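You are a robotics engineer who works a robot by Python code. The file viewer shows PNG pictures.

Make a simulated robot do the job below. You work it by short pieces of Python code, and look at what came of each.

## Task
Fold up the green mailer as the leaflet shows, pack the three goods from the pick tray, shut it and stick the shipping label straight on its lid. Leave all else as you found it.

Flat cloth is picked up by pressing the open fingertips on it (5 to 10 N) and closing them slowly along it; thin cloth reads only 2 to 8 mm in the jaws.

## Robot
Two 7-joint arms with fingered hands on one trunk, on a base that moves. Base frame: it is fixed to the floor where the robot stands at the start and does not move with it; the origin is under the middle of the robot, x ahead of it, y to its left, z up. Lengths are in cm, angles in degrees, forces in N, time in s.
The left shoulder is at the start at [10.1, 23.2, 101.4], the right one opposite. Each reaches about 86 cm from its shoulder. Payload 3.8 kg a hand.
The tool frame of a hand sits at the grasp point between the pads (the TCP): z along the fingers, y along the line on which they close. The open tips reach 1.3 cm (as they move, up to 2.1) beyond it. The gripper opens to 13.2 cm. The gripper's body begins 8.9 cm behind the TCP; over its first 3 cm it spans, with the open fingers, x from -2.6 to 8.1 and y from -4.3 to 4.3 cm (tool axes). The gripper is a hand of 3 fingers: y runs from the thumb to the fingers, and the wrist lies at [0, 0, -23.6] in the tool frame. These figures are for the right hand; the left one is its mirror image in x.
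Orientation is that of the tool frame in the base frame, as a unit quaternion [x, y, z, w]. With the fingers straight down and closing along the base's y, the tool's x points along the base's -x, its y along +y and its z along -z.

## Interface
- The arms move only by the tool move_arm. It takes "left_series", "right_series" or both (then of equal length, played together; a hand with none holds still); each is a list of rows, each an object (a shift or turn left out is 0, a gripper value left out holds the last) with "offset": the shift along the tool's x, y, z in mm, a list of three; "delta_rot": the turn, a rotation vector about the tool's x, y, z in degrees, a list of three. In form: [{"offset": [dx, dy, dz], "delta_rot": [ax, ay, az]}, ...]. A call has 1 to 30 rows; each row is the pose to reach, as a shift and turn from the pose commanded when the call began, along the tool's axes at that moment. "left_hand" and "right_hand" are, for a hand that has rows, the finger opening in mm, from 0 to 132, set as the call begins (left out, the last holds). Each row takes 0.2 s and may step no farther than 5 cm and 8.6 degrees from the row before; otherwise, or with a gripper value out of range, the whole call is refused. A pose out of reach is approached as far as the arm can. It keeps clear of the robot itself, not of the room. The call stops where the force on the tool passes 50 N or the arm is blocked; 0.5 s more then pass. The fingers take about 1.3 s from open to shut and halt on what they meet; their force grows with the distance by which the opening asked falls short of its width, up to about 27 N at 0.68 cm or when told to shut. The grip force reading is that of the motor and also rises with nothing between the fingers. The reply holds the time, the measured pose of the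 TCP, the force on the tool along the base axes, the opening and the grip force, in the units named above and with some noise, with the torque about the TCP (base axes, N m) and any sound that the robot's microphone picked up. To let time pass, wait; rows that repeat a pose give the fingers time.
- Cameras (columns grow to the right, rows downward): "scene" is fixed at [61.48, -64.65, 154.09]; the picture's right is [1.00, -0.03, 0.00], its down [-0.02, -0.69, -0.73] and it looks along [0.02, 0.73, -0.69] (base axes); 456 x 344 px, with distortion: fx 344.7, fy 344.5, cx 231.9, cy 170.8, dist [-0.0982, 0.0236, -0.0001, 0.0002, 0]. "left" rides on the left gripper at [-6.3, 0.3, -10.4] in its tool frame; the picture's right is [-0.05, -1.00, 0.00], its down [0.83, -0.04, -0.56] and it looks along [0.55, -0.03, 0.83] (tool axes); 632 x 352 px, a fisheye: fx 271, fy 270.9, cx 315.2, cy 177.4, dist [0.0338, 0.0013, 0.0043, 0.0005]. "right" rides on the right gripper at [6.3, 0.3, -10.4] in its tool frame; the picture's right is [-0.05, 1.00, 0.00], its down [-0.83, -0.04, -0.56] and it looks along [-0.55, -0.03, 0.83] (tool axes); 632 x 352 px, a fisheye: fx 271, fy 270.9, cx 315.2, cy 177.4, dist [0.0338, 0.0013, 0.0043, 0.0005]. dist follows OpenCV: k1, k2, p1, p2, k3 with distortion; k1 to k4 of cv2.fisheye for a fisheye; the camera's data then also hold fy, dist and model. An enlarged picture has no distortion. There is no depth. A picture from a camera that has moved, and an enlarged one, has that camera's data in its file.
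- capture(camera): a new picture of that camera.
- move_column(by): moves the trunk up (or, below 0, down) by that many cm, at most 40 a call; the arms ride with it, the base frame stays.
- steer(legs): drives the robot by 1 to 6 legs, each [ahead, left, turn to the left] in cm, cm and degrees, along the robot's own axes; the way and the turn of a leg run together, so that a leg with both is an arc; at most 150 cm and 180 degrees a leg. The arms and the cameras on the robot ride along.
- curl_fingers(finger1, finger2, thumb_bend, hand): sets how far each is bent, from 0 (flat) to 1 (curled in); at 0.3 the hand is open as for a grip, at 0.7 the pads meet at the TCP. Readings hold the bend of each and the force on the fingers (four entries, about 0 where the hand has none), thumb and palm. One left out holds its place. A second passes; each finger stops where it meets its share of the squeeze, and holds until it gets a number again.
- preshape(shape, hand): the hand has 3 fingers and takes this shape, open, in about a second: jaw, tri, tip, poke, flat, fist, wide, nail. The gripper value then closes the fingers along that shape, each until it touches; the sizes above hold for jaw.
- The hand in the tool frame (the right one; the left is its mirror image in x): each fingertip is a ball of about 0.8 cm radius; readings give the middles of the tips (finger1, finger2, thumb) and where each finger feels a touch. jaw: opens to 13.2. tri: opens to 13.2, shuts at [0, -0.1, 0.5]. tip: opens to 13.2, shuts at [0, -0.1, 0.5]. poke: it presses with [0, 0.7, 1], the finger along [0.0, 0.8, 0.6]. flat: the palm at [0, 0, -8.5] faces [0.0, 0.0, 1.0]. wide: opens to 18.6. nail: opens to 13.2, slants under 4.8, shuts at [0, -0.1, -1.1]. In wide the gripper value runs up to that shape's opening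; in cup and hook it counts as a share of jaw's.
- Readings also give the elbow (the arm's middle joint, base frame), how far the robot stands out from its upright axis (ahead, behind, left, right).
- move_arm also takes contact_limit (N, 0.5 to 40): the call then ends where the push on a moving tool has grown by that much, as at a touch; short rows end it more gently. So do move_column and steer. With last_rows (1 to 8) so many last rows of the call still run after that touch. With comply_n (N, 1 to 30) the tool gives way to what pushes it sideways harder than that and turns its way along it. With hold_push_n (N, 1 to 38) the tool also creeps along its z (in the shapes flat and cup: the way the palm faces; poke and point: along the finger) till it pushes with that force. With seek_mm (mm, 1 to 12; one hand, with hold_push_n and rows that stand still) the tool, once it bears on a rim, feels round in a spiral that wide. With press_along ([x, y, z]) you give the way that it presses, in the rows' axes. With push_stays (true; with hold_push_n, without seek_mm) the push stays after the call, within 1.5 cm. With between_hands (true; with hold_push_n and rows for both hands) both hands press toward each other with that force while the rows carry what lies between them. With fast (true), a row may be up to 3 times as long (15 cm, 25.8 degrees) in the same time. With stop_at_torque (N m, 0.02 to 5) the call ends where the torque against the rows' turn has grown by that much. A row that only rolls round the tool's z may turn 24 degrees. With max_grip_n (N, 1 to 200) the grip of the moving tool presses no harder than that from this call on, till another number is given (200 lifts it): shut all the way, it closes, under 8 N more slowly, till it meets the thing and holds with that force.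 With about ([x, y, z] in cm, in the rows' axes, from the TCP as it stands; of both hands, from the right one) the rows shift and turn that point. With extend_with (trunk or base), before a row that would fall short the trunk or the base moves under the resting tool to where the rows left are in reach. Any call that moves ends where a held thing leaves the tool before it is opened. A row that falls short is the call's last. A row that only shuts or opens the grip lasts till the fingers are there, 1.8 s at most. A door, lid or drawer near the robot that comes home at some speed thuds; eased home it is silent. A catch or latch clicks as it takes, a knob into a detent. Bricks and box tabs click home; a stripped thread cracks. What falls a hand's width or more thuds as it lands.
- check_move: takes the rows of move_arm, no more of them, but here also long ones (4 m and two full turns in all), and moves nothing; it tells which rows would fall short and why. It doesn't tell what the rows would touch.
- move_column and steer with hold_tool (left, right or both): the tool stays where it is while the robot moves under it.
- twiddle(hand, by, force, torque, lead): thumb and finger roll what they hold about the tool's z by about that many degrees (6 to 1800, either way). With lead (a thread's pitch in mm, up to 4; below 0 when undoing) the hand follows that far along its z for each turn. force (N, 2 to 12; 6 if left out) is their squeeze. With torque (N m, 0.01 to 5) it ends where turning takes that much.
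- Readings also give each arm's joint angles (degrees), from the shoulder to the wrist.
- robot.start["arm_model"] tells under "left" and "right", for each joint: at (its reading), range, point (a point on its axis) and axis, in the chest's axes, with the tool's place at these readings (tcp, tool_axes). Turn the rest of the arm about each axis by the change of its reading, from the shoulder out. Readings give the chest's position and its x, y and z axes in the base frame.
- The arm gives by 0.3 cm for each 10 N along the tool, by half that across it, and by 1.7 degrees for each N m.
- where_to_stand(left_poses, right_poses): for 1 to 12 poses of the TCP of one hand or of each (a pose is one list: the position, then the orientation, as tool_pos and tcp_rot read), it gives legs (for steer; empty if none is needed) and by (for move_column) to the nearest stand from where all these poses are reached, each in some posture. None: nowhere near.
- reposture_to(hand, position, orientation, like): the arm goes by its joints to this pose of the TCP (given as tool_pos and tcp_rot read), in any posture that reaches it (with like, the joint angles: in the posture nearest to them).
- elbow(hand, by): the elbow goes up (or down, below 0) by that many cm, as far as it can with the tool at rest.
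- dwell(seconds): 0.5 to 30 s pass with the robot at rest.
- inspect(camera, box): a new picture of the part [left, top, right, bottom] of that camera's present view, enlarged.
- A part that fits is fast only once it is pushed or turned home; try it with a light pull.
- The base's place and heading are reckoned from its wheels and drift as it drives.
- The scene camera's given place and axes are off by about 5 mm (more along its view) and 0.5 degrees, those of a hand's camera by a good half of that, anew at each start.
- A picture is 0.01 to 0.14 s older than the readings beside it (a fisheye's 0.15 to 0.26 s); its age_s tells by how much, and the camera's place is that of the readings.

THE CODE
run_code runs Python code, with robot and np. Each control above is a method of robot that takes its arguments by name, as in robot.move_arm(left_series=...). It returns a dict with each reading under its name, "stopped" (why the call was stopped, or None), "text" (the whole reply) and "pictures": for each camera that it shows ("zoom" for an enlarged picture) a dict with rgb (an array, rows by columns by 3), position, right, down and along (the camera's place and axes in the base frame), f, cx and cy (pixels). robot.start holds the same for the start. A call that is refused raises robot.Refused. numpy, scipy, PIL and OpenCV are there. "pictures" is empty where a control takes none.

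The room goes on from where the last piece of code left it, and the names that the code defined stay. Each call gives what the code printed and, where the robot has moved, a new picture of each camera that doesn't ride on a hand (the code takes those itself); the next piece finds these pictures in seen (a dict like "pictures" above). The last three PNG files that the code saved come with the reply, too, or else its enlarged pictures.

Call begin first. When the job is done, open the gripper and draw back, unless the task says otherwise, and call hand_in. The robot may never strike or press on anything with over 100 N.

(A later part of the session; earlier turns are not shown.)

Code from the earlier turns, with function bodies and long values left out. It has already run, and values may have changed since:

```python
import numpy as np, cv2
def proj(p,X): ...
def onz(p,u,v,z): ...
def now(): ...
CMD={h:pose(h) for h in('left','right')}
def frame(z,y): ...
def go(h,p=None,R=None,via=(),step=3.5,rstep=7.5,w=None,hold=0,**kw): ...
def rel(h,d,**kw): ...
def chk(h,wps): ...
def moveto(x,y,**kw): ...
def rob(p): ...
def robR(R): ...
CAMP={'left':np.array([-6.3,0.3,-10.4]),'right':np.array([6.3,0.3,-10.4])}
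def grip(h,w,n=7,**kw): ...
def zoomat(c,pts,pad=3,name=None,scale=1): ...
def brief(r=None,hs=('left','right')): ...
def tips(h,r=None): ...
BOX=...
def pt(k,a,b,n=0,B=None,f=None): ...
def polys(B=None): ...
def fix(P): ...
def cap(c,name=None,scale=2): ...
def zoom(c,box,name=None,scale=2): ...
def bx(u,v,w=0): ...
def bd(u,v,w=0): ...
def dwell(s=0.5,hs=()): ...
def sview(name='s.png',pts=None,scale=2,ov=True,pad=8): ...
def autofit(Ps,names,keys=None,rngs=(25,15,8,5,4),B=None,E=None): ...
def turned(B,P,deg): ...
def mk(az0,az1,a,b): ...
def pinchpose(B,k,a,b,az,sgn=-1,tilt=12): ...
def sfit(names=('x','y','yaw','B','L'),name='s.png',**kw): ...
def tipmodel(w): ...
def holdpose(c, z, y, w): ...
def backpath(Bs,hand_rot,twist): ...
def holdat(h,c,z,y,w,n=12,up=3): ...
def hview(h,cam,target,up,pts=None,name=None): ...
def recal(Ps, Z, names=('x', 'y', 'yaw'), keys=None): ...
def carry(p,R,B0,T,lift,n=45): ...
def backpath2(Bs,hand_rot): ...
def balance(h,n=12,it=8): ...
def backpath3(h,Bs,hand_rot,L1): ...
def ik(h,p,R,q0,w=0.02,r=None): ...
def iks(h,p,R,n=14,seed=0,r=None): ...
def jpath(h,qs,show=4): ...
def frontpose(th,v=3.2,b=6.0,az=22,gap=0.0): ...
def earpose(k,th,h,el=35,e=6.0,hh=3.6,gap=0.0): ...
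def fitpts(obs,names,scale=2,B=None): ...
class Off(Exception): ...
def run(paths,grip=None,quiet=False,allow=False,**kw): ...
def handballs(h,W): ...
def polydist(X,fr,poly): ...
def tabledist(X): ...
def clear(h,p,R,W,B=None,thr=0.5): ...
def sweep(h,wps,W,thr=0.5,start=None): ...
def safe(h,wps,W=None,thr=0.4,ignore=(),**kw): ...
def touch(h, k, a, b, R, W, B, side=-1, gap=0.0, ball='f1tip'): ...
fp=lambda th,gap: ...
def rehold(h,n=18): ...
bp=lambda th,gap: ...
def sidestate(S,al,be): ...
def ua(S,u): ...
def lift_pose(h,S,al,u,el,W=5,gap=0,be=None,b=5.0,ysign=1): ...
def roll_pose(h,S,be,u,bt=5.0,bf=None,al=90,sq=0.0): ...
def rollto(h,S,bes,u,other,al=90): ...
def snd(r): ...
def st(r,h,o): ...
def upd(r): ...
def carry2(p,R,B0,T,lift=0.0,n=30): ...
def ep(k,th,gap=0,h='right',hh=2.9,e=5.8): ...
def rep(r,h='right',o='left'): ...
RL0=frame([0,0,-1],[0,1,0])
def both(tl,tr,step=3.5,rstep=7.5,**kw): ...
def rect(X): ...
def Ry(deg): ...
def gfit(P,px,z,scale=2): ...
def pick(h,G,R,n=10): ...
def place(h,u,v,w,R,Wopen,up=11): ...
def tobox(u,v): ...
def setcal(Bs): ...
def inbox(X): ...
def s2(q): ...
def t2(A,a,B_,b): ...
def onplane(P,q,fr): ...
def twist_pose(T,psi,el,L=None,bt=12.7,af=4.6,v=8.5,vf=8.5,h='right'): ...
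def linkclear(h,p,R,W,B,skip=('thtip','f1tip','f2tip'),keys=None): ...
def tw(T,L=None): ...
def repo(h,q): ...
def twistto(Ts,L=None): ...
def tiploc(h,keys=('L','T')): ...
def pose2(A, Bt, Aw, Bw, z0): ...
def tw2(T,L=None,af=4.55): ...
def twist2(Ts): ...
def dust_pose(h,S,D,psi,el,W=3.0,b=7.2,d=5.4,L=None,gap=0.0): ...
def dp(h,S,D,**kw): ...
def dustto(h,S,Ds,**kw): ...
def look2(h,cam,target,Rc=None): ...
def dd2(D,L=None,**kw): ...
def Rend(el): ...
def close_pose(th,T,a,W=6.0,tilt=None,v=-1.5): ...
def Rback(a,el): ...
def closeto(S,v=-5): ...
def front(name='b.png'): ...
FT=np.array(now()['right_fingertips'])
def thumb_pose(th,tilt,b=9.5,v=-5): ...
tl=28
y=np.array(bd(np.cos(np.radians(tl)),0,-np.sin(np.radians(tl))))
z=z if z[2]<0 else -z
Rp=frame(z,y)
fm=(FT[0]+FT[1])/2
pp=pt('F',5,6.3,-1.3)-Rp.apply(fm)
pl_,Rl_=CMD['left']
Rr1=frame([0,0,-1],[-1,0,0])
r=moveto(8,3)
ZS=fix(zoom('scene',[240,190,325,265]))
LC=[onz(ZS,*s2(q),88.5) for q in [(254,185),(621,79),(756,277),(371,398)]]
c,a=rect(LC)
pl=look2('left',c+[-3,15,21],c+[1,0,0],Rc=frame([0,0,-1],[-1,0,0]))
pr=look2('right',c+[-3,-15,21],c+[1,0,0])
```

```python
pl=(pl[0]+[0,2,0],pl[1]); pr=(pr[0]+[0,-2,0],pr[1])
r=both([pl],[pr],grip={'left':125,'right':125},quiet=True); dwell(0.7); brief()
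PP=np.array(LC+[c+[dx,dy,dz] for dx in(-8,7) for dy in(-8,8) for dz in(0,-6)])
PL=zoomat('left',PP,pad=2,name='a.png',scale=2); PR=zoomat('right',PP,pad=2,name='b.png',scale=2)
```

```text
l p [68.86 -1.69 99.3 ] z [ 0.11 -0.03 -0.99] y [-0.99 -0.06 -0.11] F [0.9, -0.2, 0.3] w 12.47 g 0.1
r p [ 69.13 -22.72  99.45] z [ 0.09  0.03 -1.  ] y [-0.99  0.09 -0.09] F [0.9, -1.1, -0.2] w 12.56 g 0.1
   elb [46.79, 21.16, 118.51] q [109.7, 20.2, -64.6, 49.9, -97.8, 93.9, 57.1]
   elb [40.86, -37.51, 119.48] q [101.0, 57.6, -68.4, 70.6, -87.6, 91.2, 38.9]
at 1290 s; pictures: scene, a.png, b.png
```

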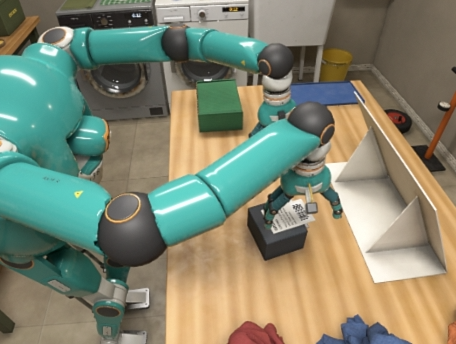

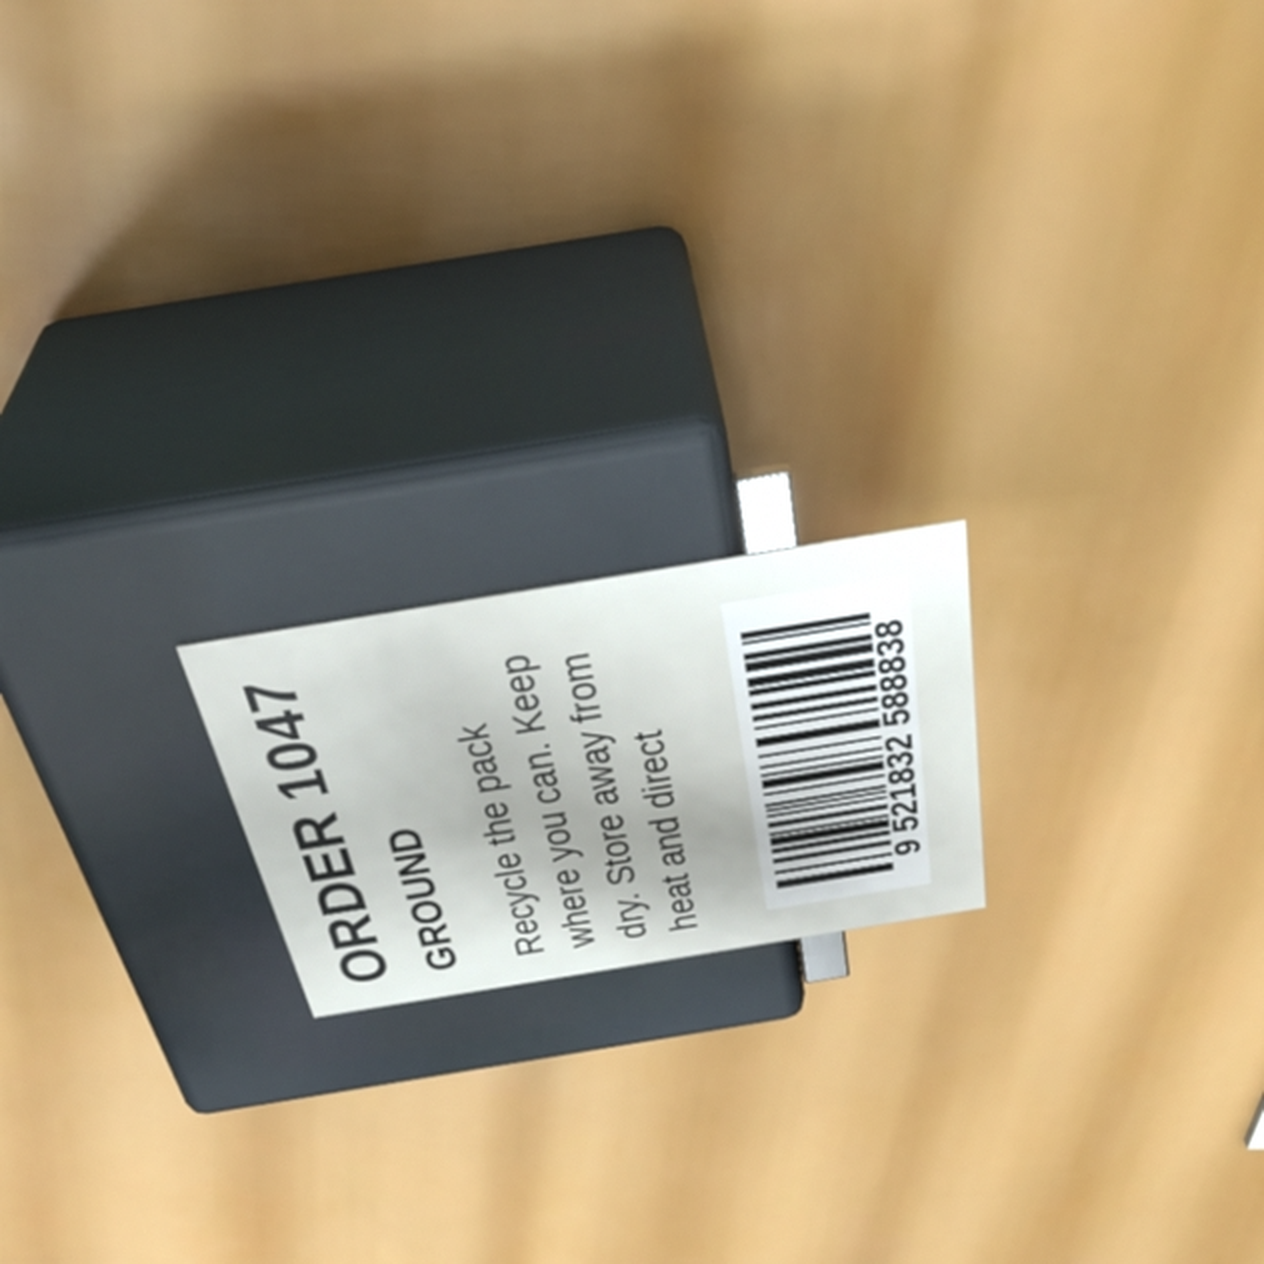

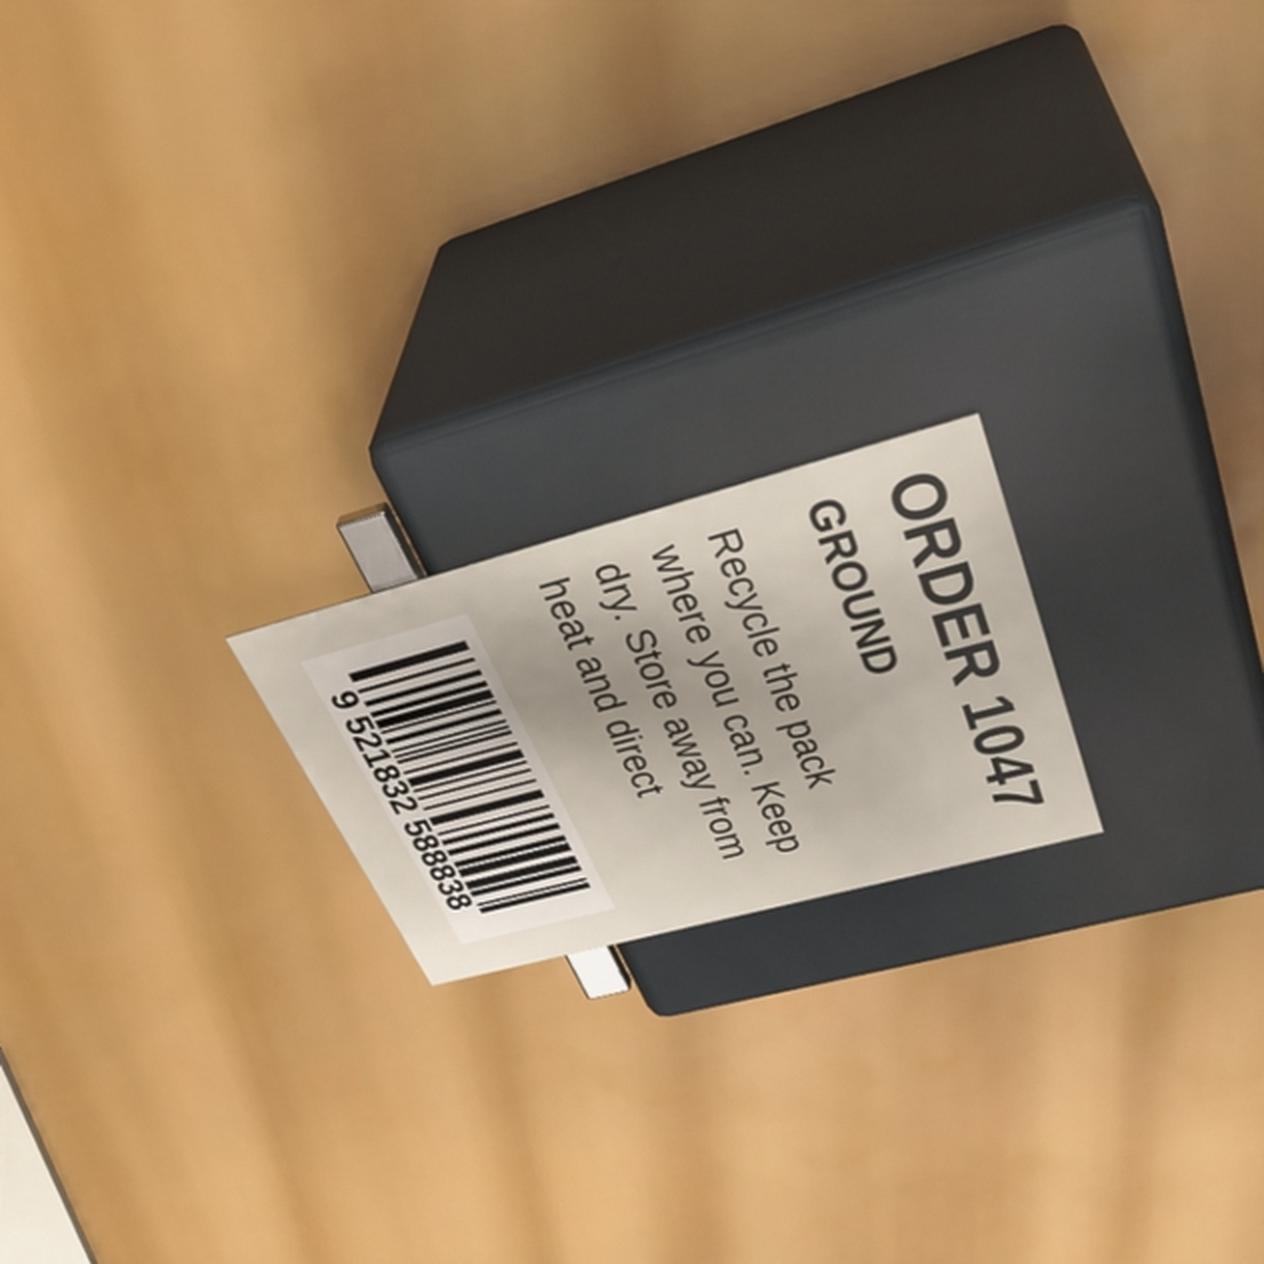

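```python
LK=[]
for n,a_,b_ in [('back+y',(176,646),(1104,831)),('free+y',(965,520),(433,985)),('free-y',(985,907),(226,638)),('back-y',(314,1018),(978,413))]:
    X,e=t2(PL,a_,PR,b_); print(n,X,e); LK.append(X)
LCc,La=rect(LK); La[2]=0; La/=np.linalg.norm(La); Lb=np.array([-La[1],La[0],0])
def inlab(X): d=np.array(X)-LCc; return np.array([d@La,d@Lb,X[2]]).round(2)
for n,a_,b_ in [('bar+y out',(790,472),(589,999)),('bar-y out',(848,975),(337,525)),('bar +y in',(738,480),(629,989))]:
    X,e=t2(PL,a_,PR,b_); print(n,inlab(X),e)
print('housing',inlab(onz(PL,*s2((722,420)),88.3)),inlab(onz(PR,*s2((371,450)),88.3)),inlab(onz(PL,*s2((680,230)),80.1)),inlab(onz(PL,*s2((48,324)),80.1)))
```

```text
back+y [ 63.26 -10.4   87.28] [0.04, 0.04]
free+y [74.36 -7.73 87.34] [0.0, 0.0]
free-y [ 76.12 -15.16  87.41] [0.01, 0.01]
back-y [ 65.05 -17.84  87.37] [0.07, 0.07]
centre [ 69.7  -12.78  87.35] size 11.41 7.64 long dir 13.6
bar+y out [ 3.31  5.   87.23] [0.01, 0.01]
bar-y out [ 3.27 -5.   87.3 ] [0.03, 0.03]
bar +y in [ 2.57  4.99 87.21] [0.01, 0.01]
housing [ 2.43  6.54 88.3 ] [ 1.9  -6.39 88.3 ] [ 2.46  5.88 80.1 ] [-8.26  6.01 80.1 ]
at 1290 s; pictures: none, as the robot has not moved
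```

```python
RG=frame(-Lb,[0,0,1]); PG=LCc+La*4.2+Lb*0.95; PG[2]=87.38
print(PG,PG+RG.apply([0,0,-23.6]),RG.apply(CAMP['left'])+PG)
Rmid=frame(-Lb*0.7+[0,0,-0.7],[-0.7,0,0.5])
wl=[(np.array([66,6,99.]),Rmid),(PG+Lb*10+[0,0,6],RG),(PG+Lb*9,RG),(PG,RG)]
t=chk('left',wl)
r0=now(); o=iks('left',PG,RG,n=10,r=r0)
```

```text
[ 73.56 -10.87  87.38] [68.02 12.07 87.38] [65.   -2.24 87.68]
every row is in reach
left fingertips at the last pose, as now bent (base frame): [[72.5, -11.6, 94.4], [74.9, -11.0, 94.5], [73.7, -11.2, 80.3]]
23 [  88.   13. -113.   25.   55.   56.   48.] elbow [ 44.  22. 103.]
23 [ 72.   4. -10.  25. -64.  58.  73.] elbow [41. 21. 97.]
22 [  72.   -1.   13.   24.   93.  -63. -106.] elbow [41. 19. 97.]
22 [ 72.   1.   3.  24. -77.  61.  74.] elbow [41. 20. 97.]
21 [  90.   12. -126.   25. -111.  -59. -134.] elbow [ 44.  21. 103.]
18 [  84.   14.  -94.   25. -146.  -53. -128.] elbow [ 44.  23. 102.]
17 [  84.   14.  -93.   25. -147.  -53. -128.] elbow [ 44.  23. 102.]
14 [  88.   -9.  113.   25.    3.  -77. -119.] elbow [ 42.  16. 101.]
0 [  81.   14.  -79.   25. -164.  -51. -124.] elbow [ 44.  23. 101.]
0 [  81.   14.  -79.   25. -164.  -51. -124.] elbow [ 44.  23. 101.]
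at 1290 s; pictures: scene
```

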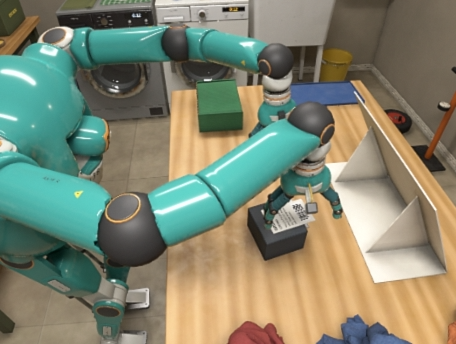

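```python
r=go('right',CMD['right'][0]+[0,-2,3],None,quiet=True)
r=grip('left',17,n=6,quiet=True,max_grip_n=200)
r=go('left',*wl[1],via=wl[:1],step=2.5,quiet=True); brief(r,['left'])
r=go('left',PG+Lb*8.5+[0,0,1.0],RG,step=1,quiet=True,contact_limit=6); rep(r,'left','right')
r=go('left',PG+Lb*8.0,RG,step=0.3,quiet=True,contact_limit=4); rep(r,'left','right'); brief(r,['left']); dwell(0.5)
print([inlab(X) for X in tips('left')])
P=cap('left','a.png'); Z=zoom('scene',[235,150,345,265],'b.png')
```

```text
l p [71.18 -1.1  93.41] z [ 0.24 -0.97  0.01] y [0.   0.01 1.  ] F [0.8, -0.1, 0.2] w 1.78 g 0.0
   elb [38.32, 33.98, 94.03] q [58.7, 25.7, -26.4, 63.2, -53.4, 48.8, 93.9]
1.78 [0.1, 0.1, 0.0, 0.0, 0.0, 0.0] [-0.1, 0.9, 1.2] other [0.6, -0.4, -0.3] None []
1.78 [0.0, 0.1, 0.0, 0.0, 0.0, 0.1] [0.3, -0.2, -0.2] other [-0.9, 0.9, -0.4] None []
l p [71.66 -3.1  87.44] z [ 0.24 -0.97  0.  ] y [-0.  0.  1.] F [0.3, -0.2, -0.2] w 1.78 g 0.1
   elb [38.51, 30.09, 93.08] q [60.2, 18.2, -25.1, 47.9, -51.3, 53.6, 81.1]
[array([ 2.9 ,  8.51, 89.01]), array([ 5.33,  8.48, 88.97]), array([ 4.15,  8.56, 85.66])]
at 1303 s; pictures: scene, a.png, b.png
```

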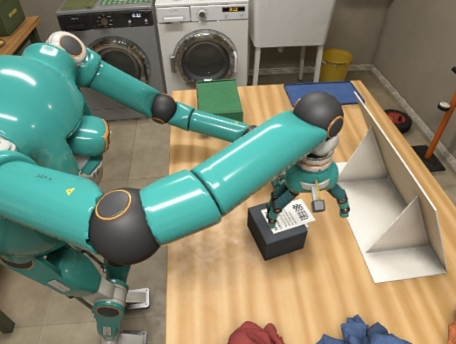

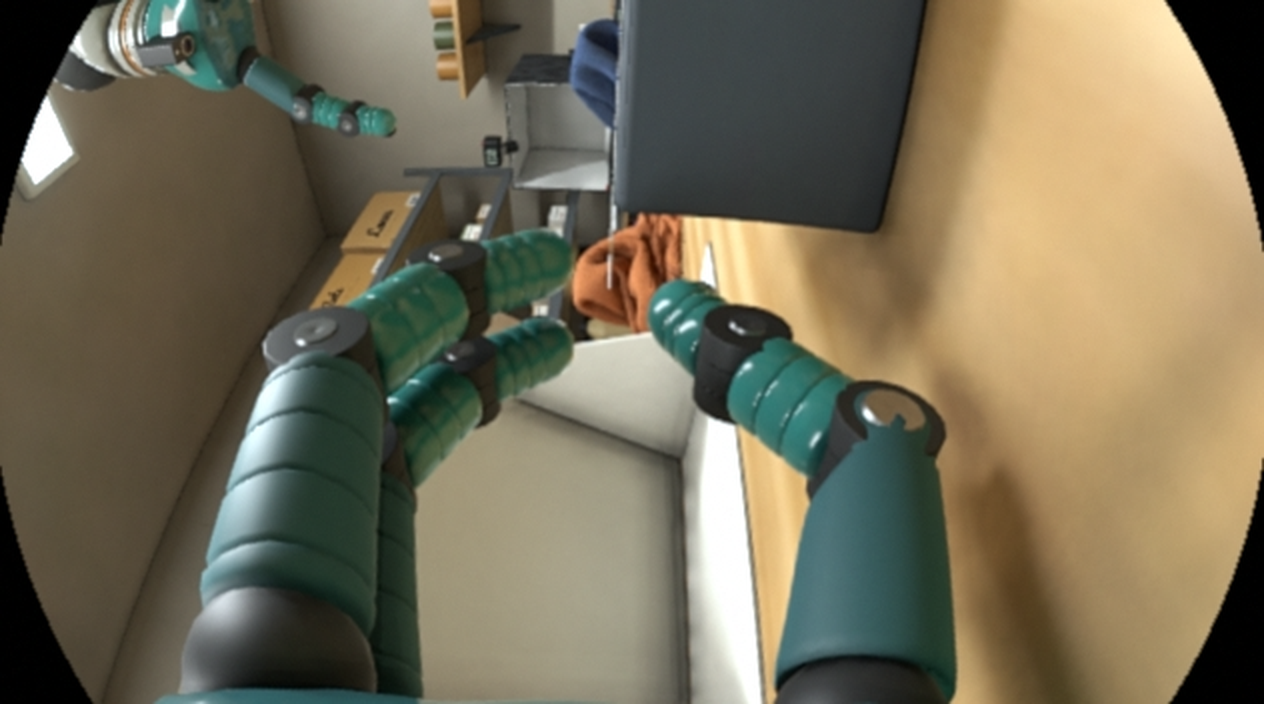

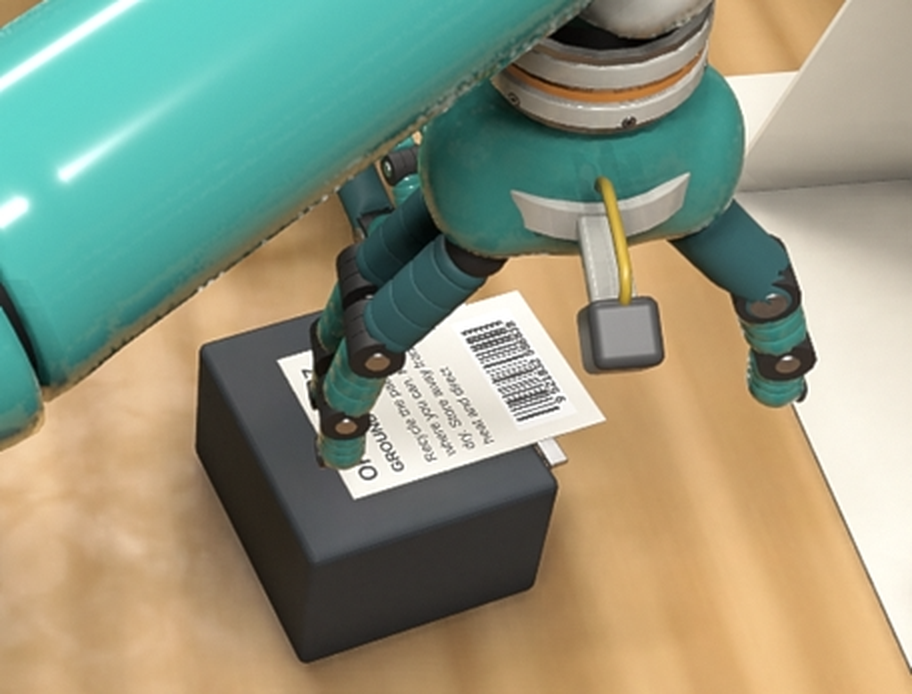

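```python
r=go('left',PG+La*0.05,RG,step=0.6,quiet=True,contact_limit=3); rep(r,'left','right'); dwell(0.5)
print([inlab(X) for X in tips('left')])
P=cap('left','a.png')
Z=zoomat('right',np.array([LCc+La*a_+Lb*b_+[0,0,z_] for a_ in(0,8) for b_ in(-4,7) for z_ in (-2,3)]),name='b.png',scale=2)
```

```text
1.78 [0.1, 0.0, 0.0, 0.1, 0.0, 0.0] [-1.0, 0.3, -0.8] other [-0.7, -0.2, -0.3] None []
[array([ 3.08,  0.43, 88.87]), array([ 5.51,  0.41, 88.83]), array([ 4.33,  0.48, 85.52])]
at 1307 s; pictures: scene, a.png, b.png
```

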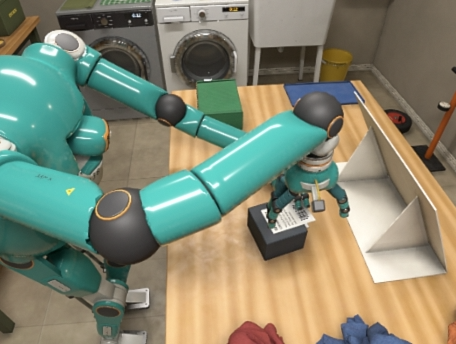

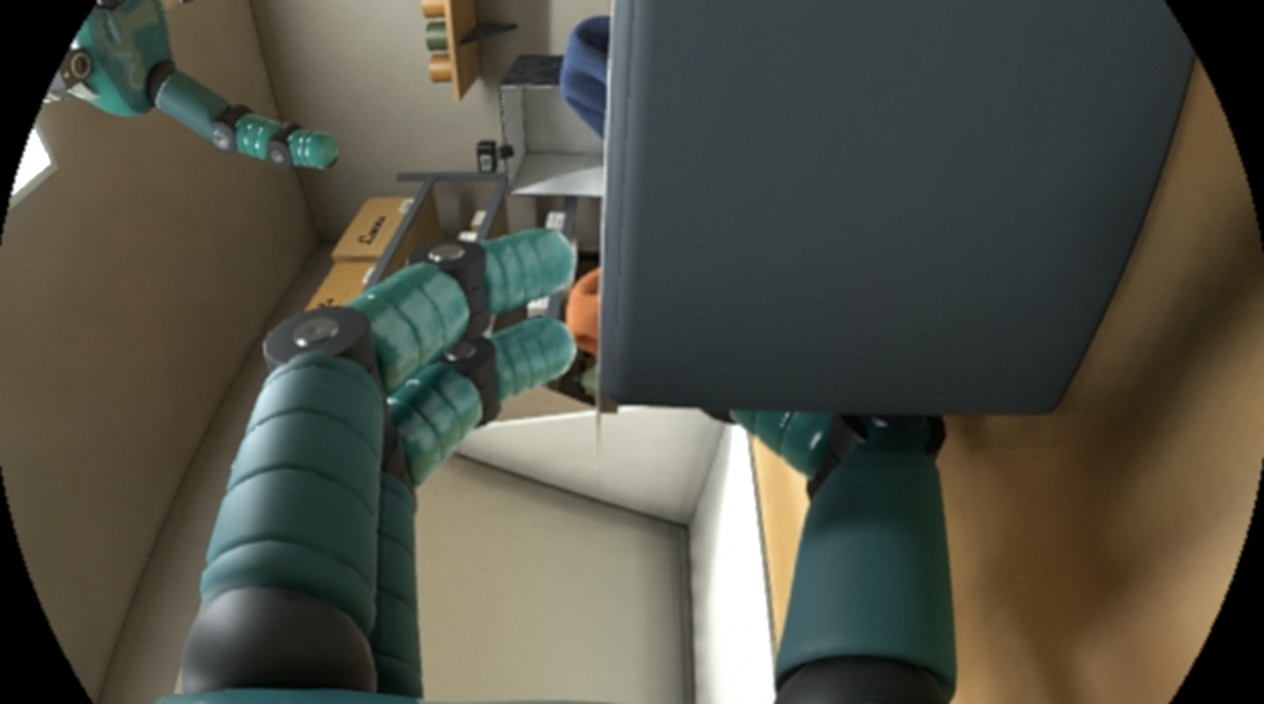

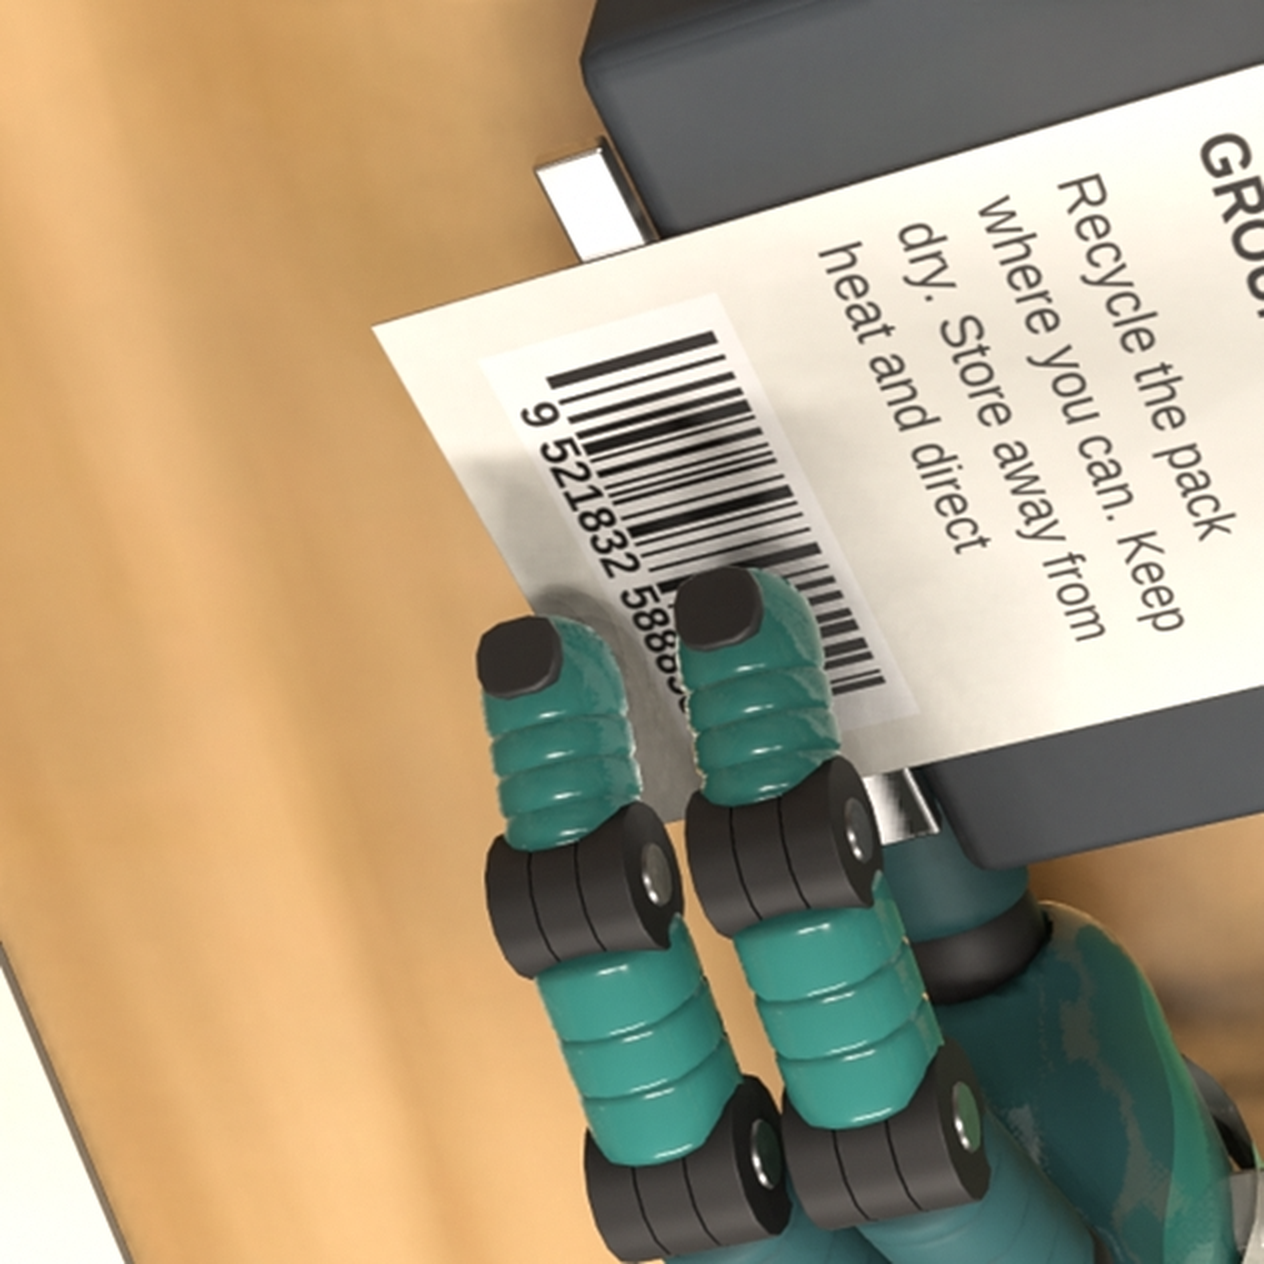

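```python
print(proj(Z,tips('left'))*2, inlab(onz(Z,*s2((372,327)),87.35)), inlab(onz(Z,*s2((535,612)),87.35)))
r=go('left',CMD['left'][0]-La*0.18+[0,0,0.2],RG,step=0.1,quiet=True,contact_limit=2); rep(r,'left','right'); print([inlab(X) for X in tips('left')])
r=grip('left',0,n=8,max_grip_n=7,quiet=True,allow=True); rep(r,'left','right'); print(r['left_fingertips'],r['left_touch'],r['left_grip_force']); print([inlab(X) for X in tips('left')])
P=cap('left','a.png')
Z=zoomat('right',np.array([LCc+La*a_+Lb*b_+[0,0,z_] for a_ in(-6,8) for b_ in(-4,7) for z_ in (-2,3)]),name='b.png',scale=2)
```

```text
[[735.34 640.71]
 [528.49 687.96]
 [667.47 479.9 ]] [ 5.76 -3.61 87.35] [ 5.75  0.51 87.35]
1.78 [0.1, 0.1, 0.0, 0.0, 0.1, 0.0] [0.6, -0.3, -0.1] other [0.8, -0.1, 0.0] None []
[array([ 2.86,  0.42, 89.09]), array([ 5.29,  0.4 , 89.05]), array([ 4.1 ,  0.48, 85.74])]
0.0 [2.5, 3.6, 0.0, 0.0, 5.4, 0.0] [0.3, -1.2, 1.8] other [-0.7, 0.5, 1.4] None []
[[-1.24, 0.53, 0.53], [1.23, 0.56, 0.56], [0.0, -0.87, 0.28]] [[-1.16, 0.0, 0.54], [1.21, 0.03, 0.45], [-0.22, -0.1, 0.32]] 7.2
[array([ 2.88,  0.35, 88.1 ]), array([ 5.35,  0.32, 88.13]), array([ 4.12,  0.6 , 86.7 ])]
at 1311 s; pictures: scene, a.png, b.png
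```

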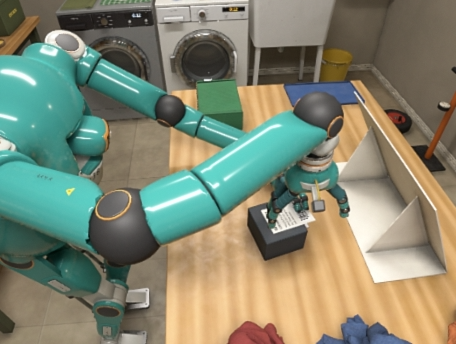

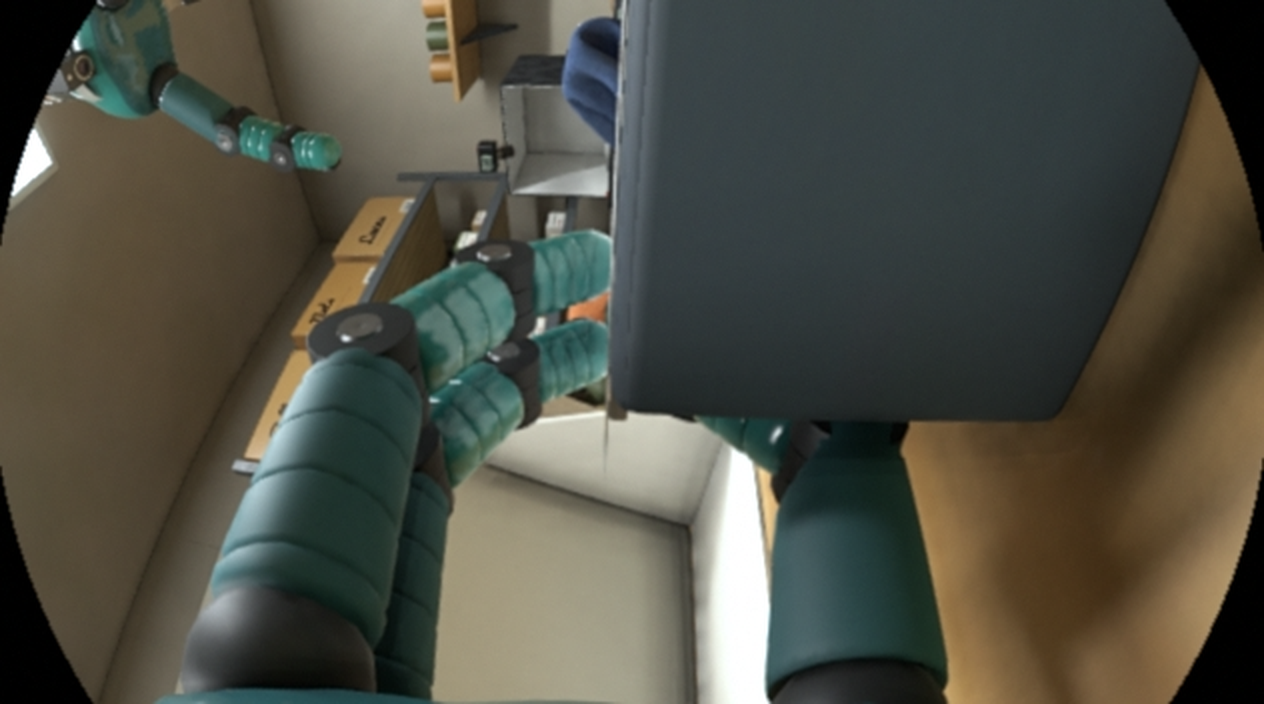

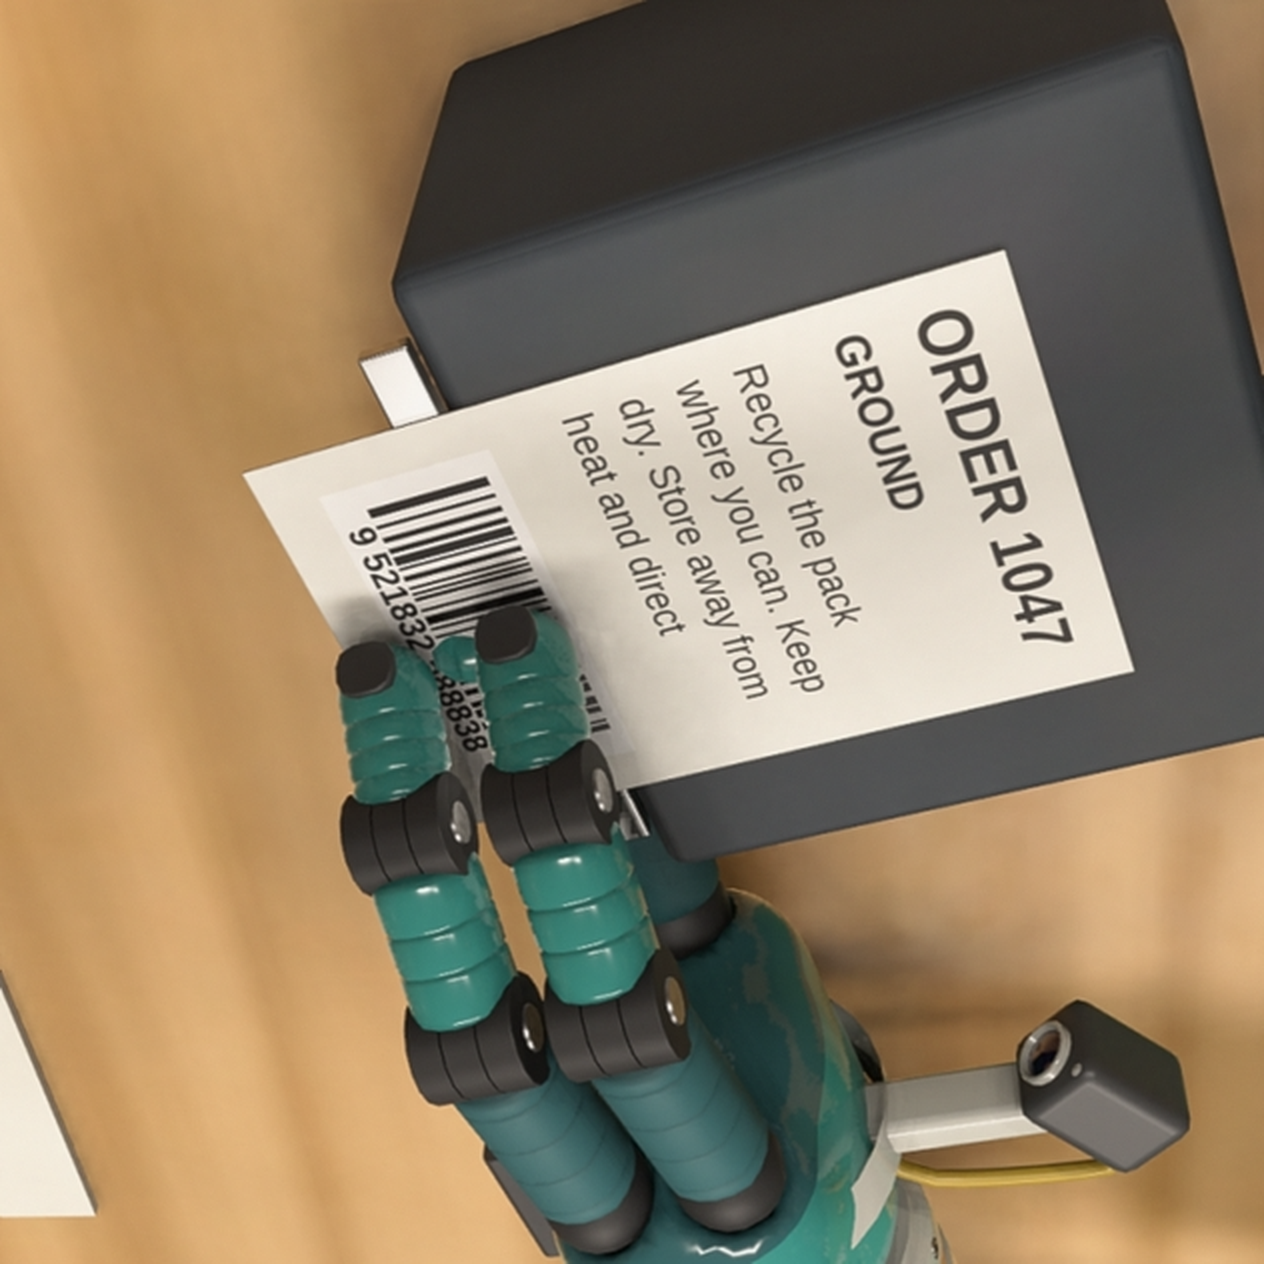

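```python
for k in range(5):
    r=rel('left',np.array([0,0,0.25])+La*0.1,step=0.15,hold=1,quiet=True,allow=True); rep(r,'left','right')
    if r['stopped'] or np.linalg.norm(r['left_force'])>6: break
P=cap('left','a.png')
Z=zoomat('right',np.array([LCc+La*a_+Lb*b_+[0,0,z_] for a_ in(-6,8) for b_ in(-4,7) for z_ in (-2,3)]),name='b.png',scale=2)
```

```text
0.0 [2.7, 2.8, 0.0, 0.1, 7.2, 0.1] [0.7, 0.8, -0.5] other [-0.8, -0.6, -0.2] None []
0.0 [2.7, 2.8, 0.0, 0.0, 6.8, 0.1] [1.4, 0.5, -0.4] other [0.0, 0.4, -0.1] None []
0.0 [2.7, 3.0, 0.0, 0.1, 6.5, 0.0] [0.4, -0.3, -0.2] other [0.3, 0.0, 0.1] None []
0.0 [2.0, 2.1, 0.0, 0.0, 4.2, 0.1] [-0.3, 0.2, 0.2] other [0.0, -0.3, 0.4] None []
0.0 [1.9, 2.1, 0.0, 0.1, 4.1, 0.0] [0.4, 0.5, -0.1] other [-0.2, 0.0, -0.5] None []
at 1315 s; pictures: scene, a.png, b.png
```

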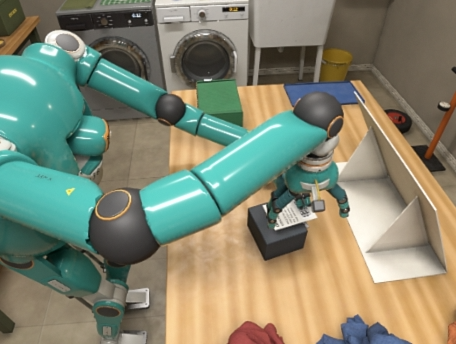

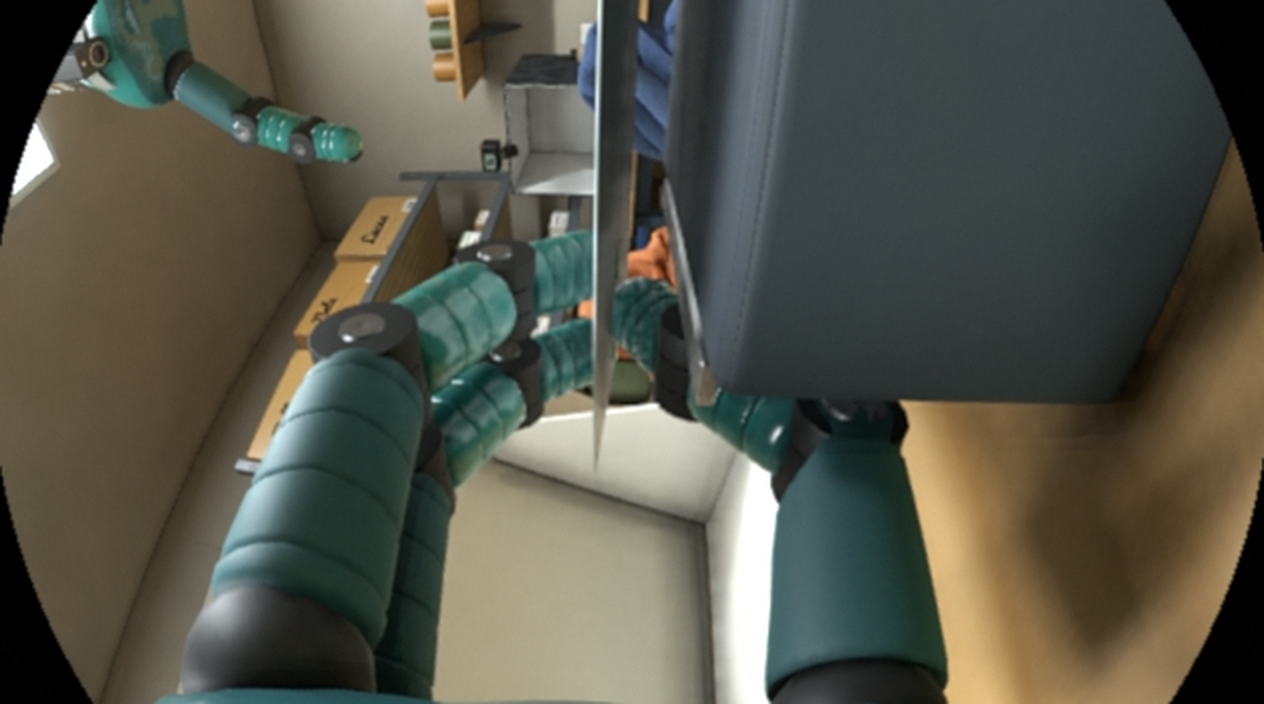

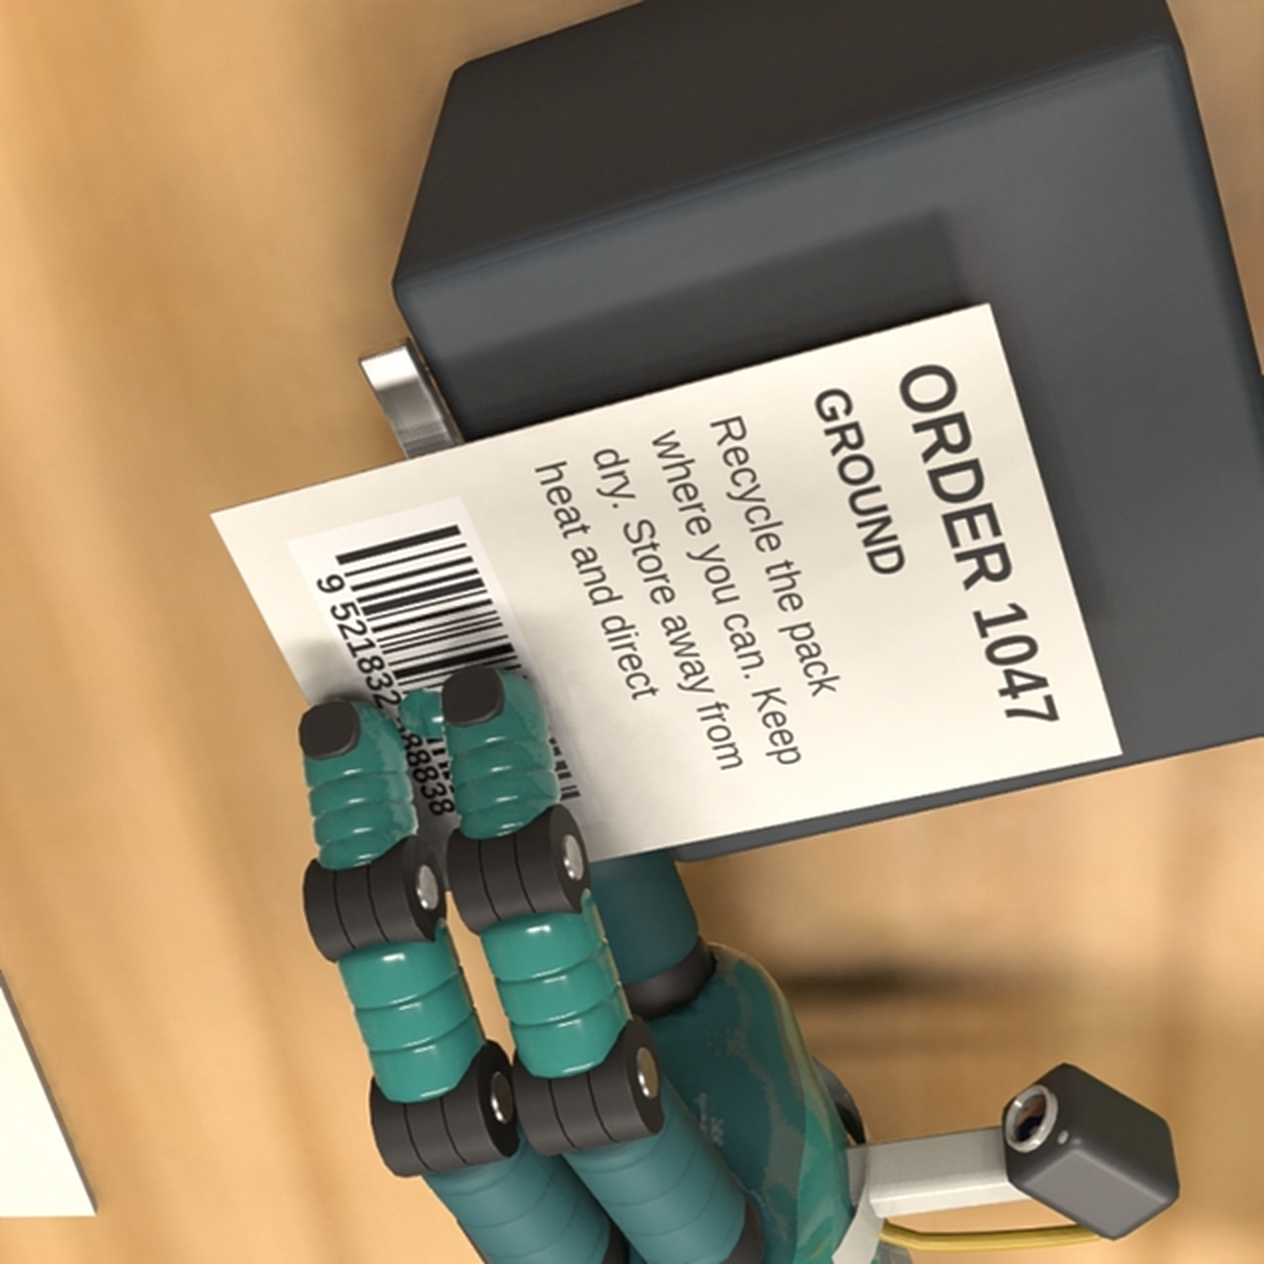

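```python
r=go('right',CMD['right'][0]+[-8,-3,2],None,quiet=True)
r=go('left',CMD['left'][0]+Lb*3+[0,0,7],RG,step=1.0,quiet=True,allow=True); rep(r,'left','right'); print(r['left_fingertips'])
import os,glob
print(os.getcwd(),sorted(glob.glob('*.png'),key=os.path.getmtime)[:200])
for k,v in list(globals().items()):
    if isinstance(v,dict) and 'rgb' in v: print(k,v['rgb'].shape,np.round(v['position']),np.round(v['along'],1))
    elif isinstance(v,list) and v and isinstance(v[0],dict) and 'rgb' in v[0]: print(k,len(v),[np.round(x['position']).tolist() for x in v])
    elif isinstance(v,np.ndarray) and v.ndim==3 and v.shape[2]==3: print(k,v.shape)
```

```text
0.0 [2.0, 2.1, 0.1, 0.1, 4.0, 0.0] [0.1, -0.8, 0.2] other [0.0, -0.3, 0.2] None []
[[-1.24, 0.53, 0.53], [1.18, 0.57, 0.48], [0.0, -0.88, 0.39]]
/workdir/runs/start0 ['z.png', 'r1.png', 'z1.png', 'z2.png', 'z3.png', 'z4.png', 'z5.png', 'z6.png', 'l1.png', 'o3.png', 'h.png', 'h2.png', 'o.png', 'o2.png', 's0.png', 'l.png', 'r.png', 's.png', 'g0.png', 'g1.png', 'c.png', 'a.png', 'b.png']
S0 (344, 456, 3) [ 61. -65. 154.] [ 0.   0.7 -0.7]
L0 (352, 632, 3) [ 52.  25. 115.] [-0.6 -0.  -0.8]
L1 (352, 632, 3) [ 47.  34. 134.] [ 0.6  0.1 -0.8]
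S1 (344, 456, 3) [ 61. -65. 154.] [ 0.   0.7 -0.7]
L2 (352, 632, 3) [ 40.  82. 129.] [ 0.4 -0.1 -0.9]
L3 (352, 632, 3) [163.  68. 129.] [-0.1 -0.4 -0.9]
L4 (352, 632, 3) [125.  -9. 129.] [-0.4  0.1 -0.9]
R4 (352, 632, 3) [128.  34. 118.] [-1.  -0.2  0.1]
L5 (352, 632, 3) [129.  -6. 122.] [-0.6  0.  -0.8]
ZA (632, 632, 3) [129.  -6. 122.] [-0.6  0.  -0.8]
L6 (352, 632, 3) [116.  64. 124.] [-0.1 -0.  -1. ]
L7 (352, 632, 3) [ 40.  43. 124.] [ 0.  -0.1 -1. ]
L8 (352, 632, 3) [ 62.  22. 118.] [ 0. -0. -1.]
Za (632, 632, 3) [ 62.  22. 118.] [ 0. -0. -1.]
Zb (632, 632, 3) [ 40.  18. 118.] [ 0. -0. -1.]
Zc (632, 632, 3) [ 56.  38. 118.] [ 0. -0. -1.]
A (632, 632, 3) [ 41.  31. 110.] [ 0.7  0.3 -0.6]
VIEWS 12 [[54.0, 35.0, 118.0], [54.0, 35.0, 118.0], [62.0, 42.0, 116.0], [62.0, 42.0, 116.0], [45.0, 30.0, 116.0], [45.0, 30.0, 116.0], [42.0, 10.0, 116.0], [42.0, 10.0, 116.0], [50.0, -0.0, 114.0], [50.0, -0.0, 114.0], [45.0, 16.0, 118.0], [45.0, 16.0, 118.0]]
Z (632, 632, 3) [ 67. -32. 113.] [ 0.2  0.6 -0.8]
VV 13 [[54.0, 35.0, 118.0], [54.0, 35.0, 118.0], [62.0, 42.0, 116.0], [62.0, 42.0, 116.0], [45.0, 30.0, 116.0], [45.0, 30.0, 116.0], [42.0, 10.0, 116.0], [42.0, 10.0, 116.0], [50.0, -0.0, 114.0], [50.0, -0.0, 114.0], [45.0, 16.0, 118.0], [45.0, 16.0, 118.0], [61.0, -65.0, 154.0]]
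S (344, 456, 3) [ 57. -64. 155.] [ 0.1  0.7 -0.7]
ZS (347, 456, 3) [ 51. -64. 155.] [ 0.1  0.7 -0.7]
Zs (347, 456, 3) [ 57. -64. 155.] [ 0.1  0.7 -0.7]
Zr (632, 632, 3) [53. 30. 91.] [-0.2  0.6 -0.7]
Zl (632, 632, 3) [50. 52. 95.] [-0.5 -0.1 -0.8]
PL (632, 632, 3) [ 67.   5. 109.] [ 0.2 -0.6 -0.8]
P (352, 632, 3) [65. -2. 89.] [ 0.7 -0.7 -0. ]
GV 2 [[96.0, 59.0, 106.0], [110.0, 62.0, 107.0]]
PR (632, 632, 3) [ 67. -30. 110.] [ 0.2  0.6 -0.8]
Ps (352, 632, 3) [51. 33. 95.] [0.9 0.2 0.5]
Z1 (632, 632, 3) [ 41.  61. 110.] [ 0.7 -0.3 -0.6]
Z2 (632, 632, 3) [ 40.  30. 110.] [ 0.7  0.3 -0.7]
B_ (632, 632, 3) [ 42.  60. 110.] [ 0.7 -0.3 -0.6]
at 1319 s; pictures: scene
```

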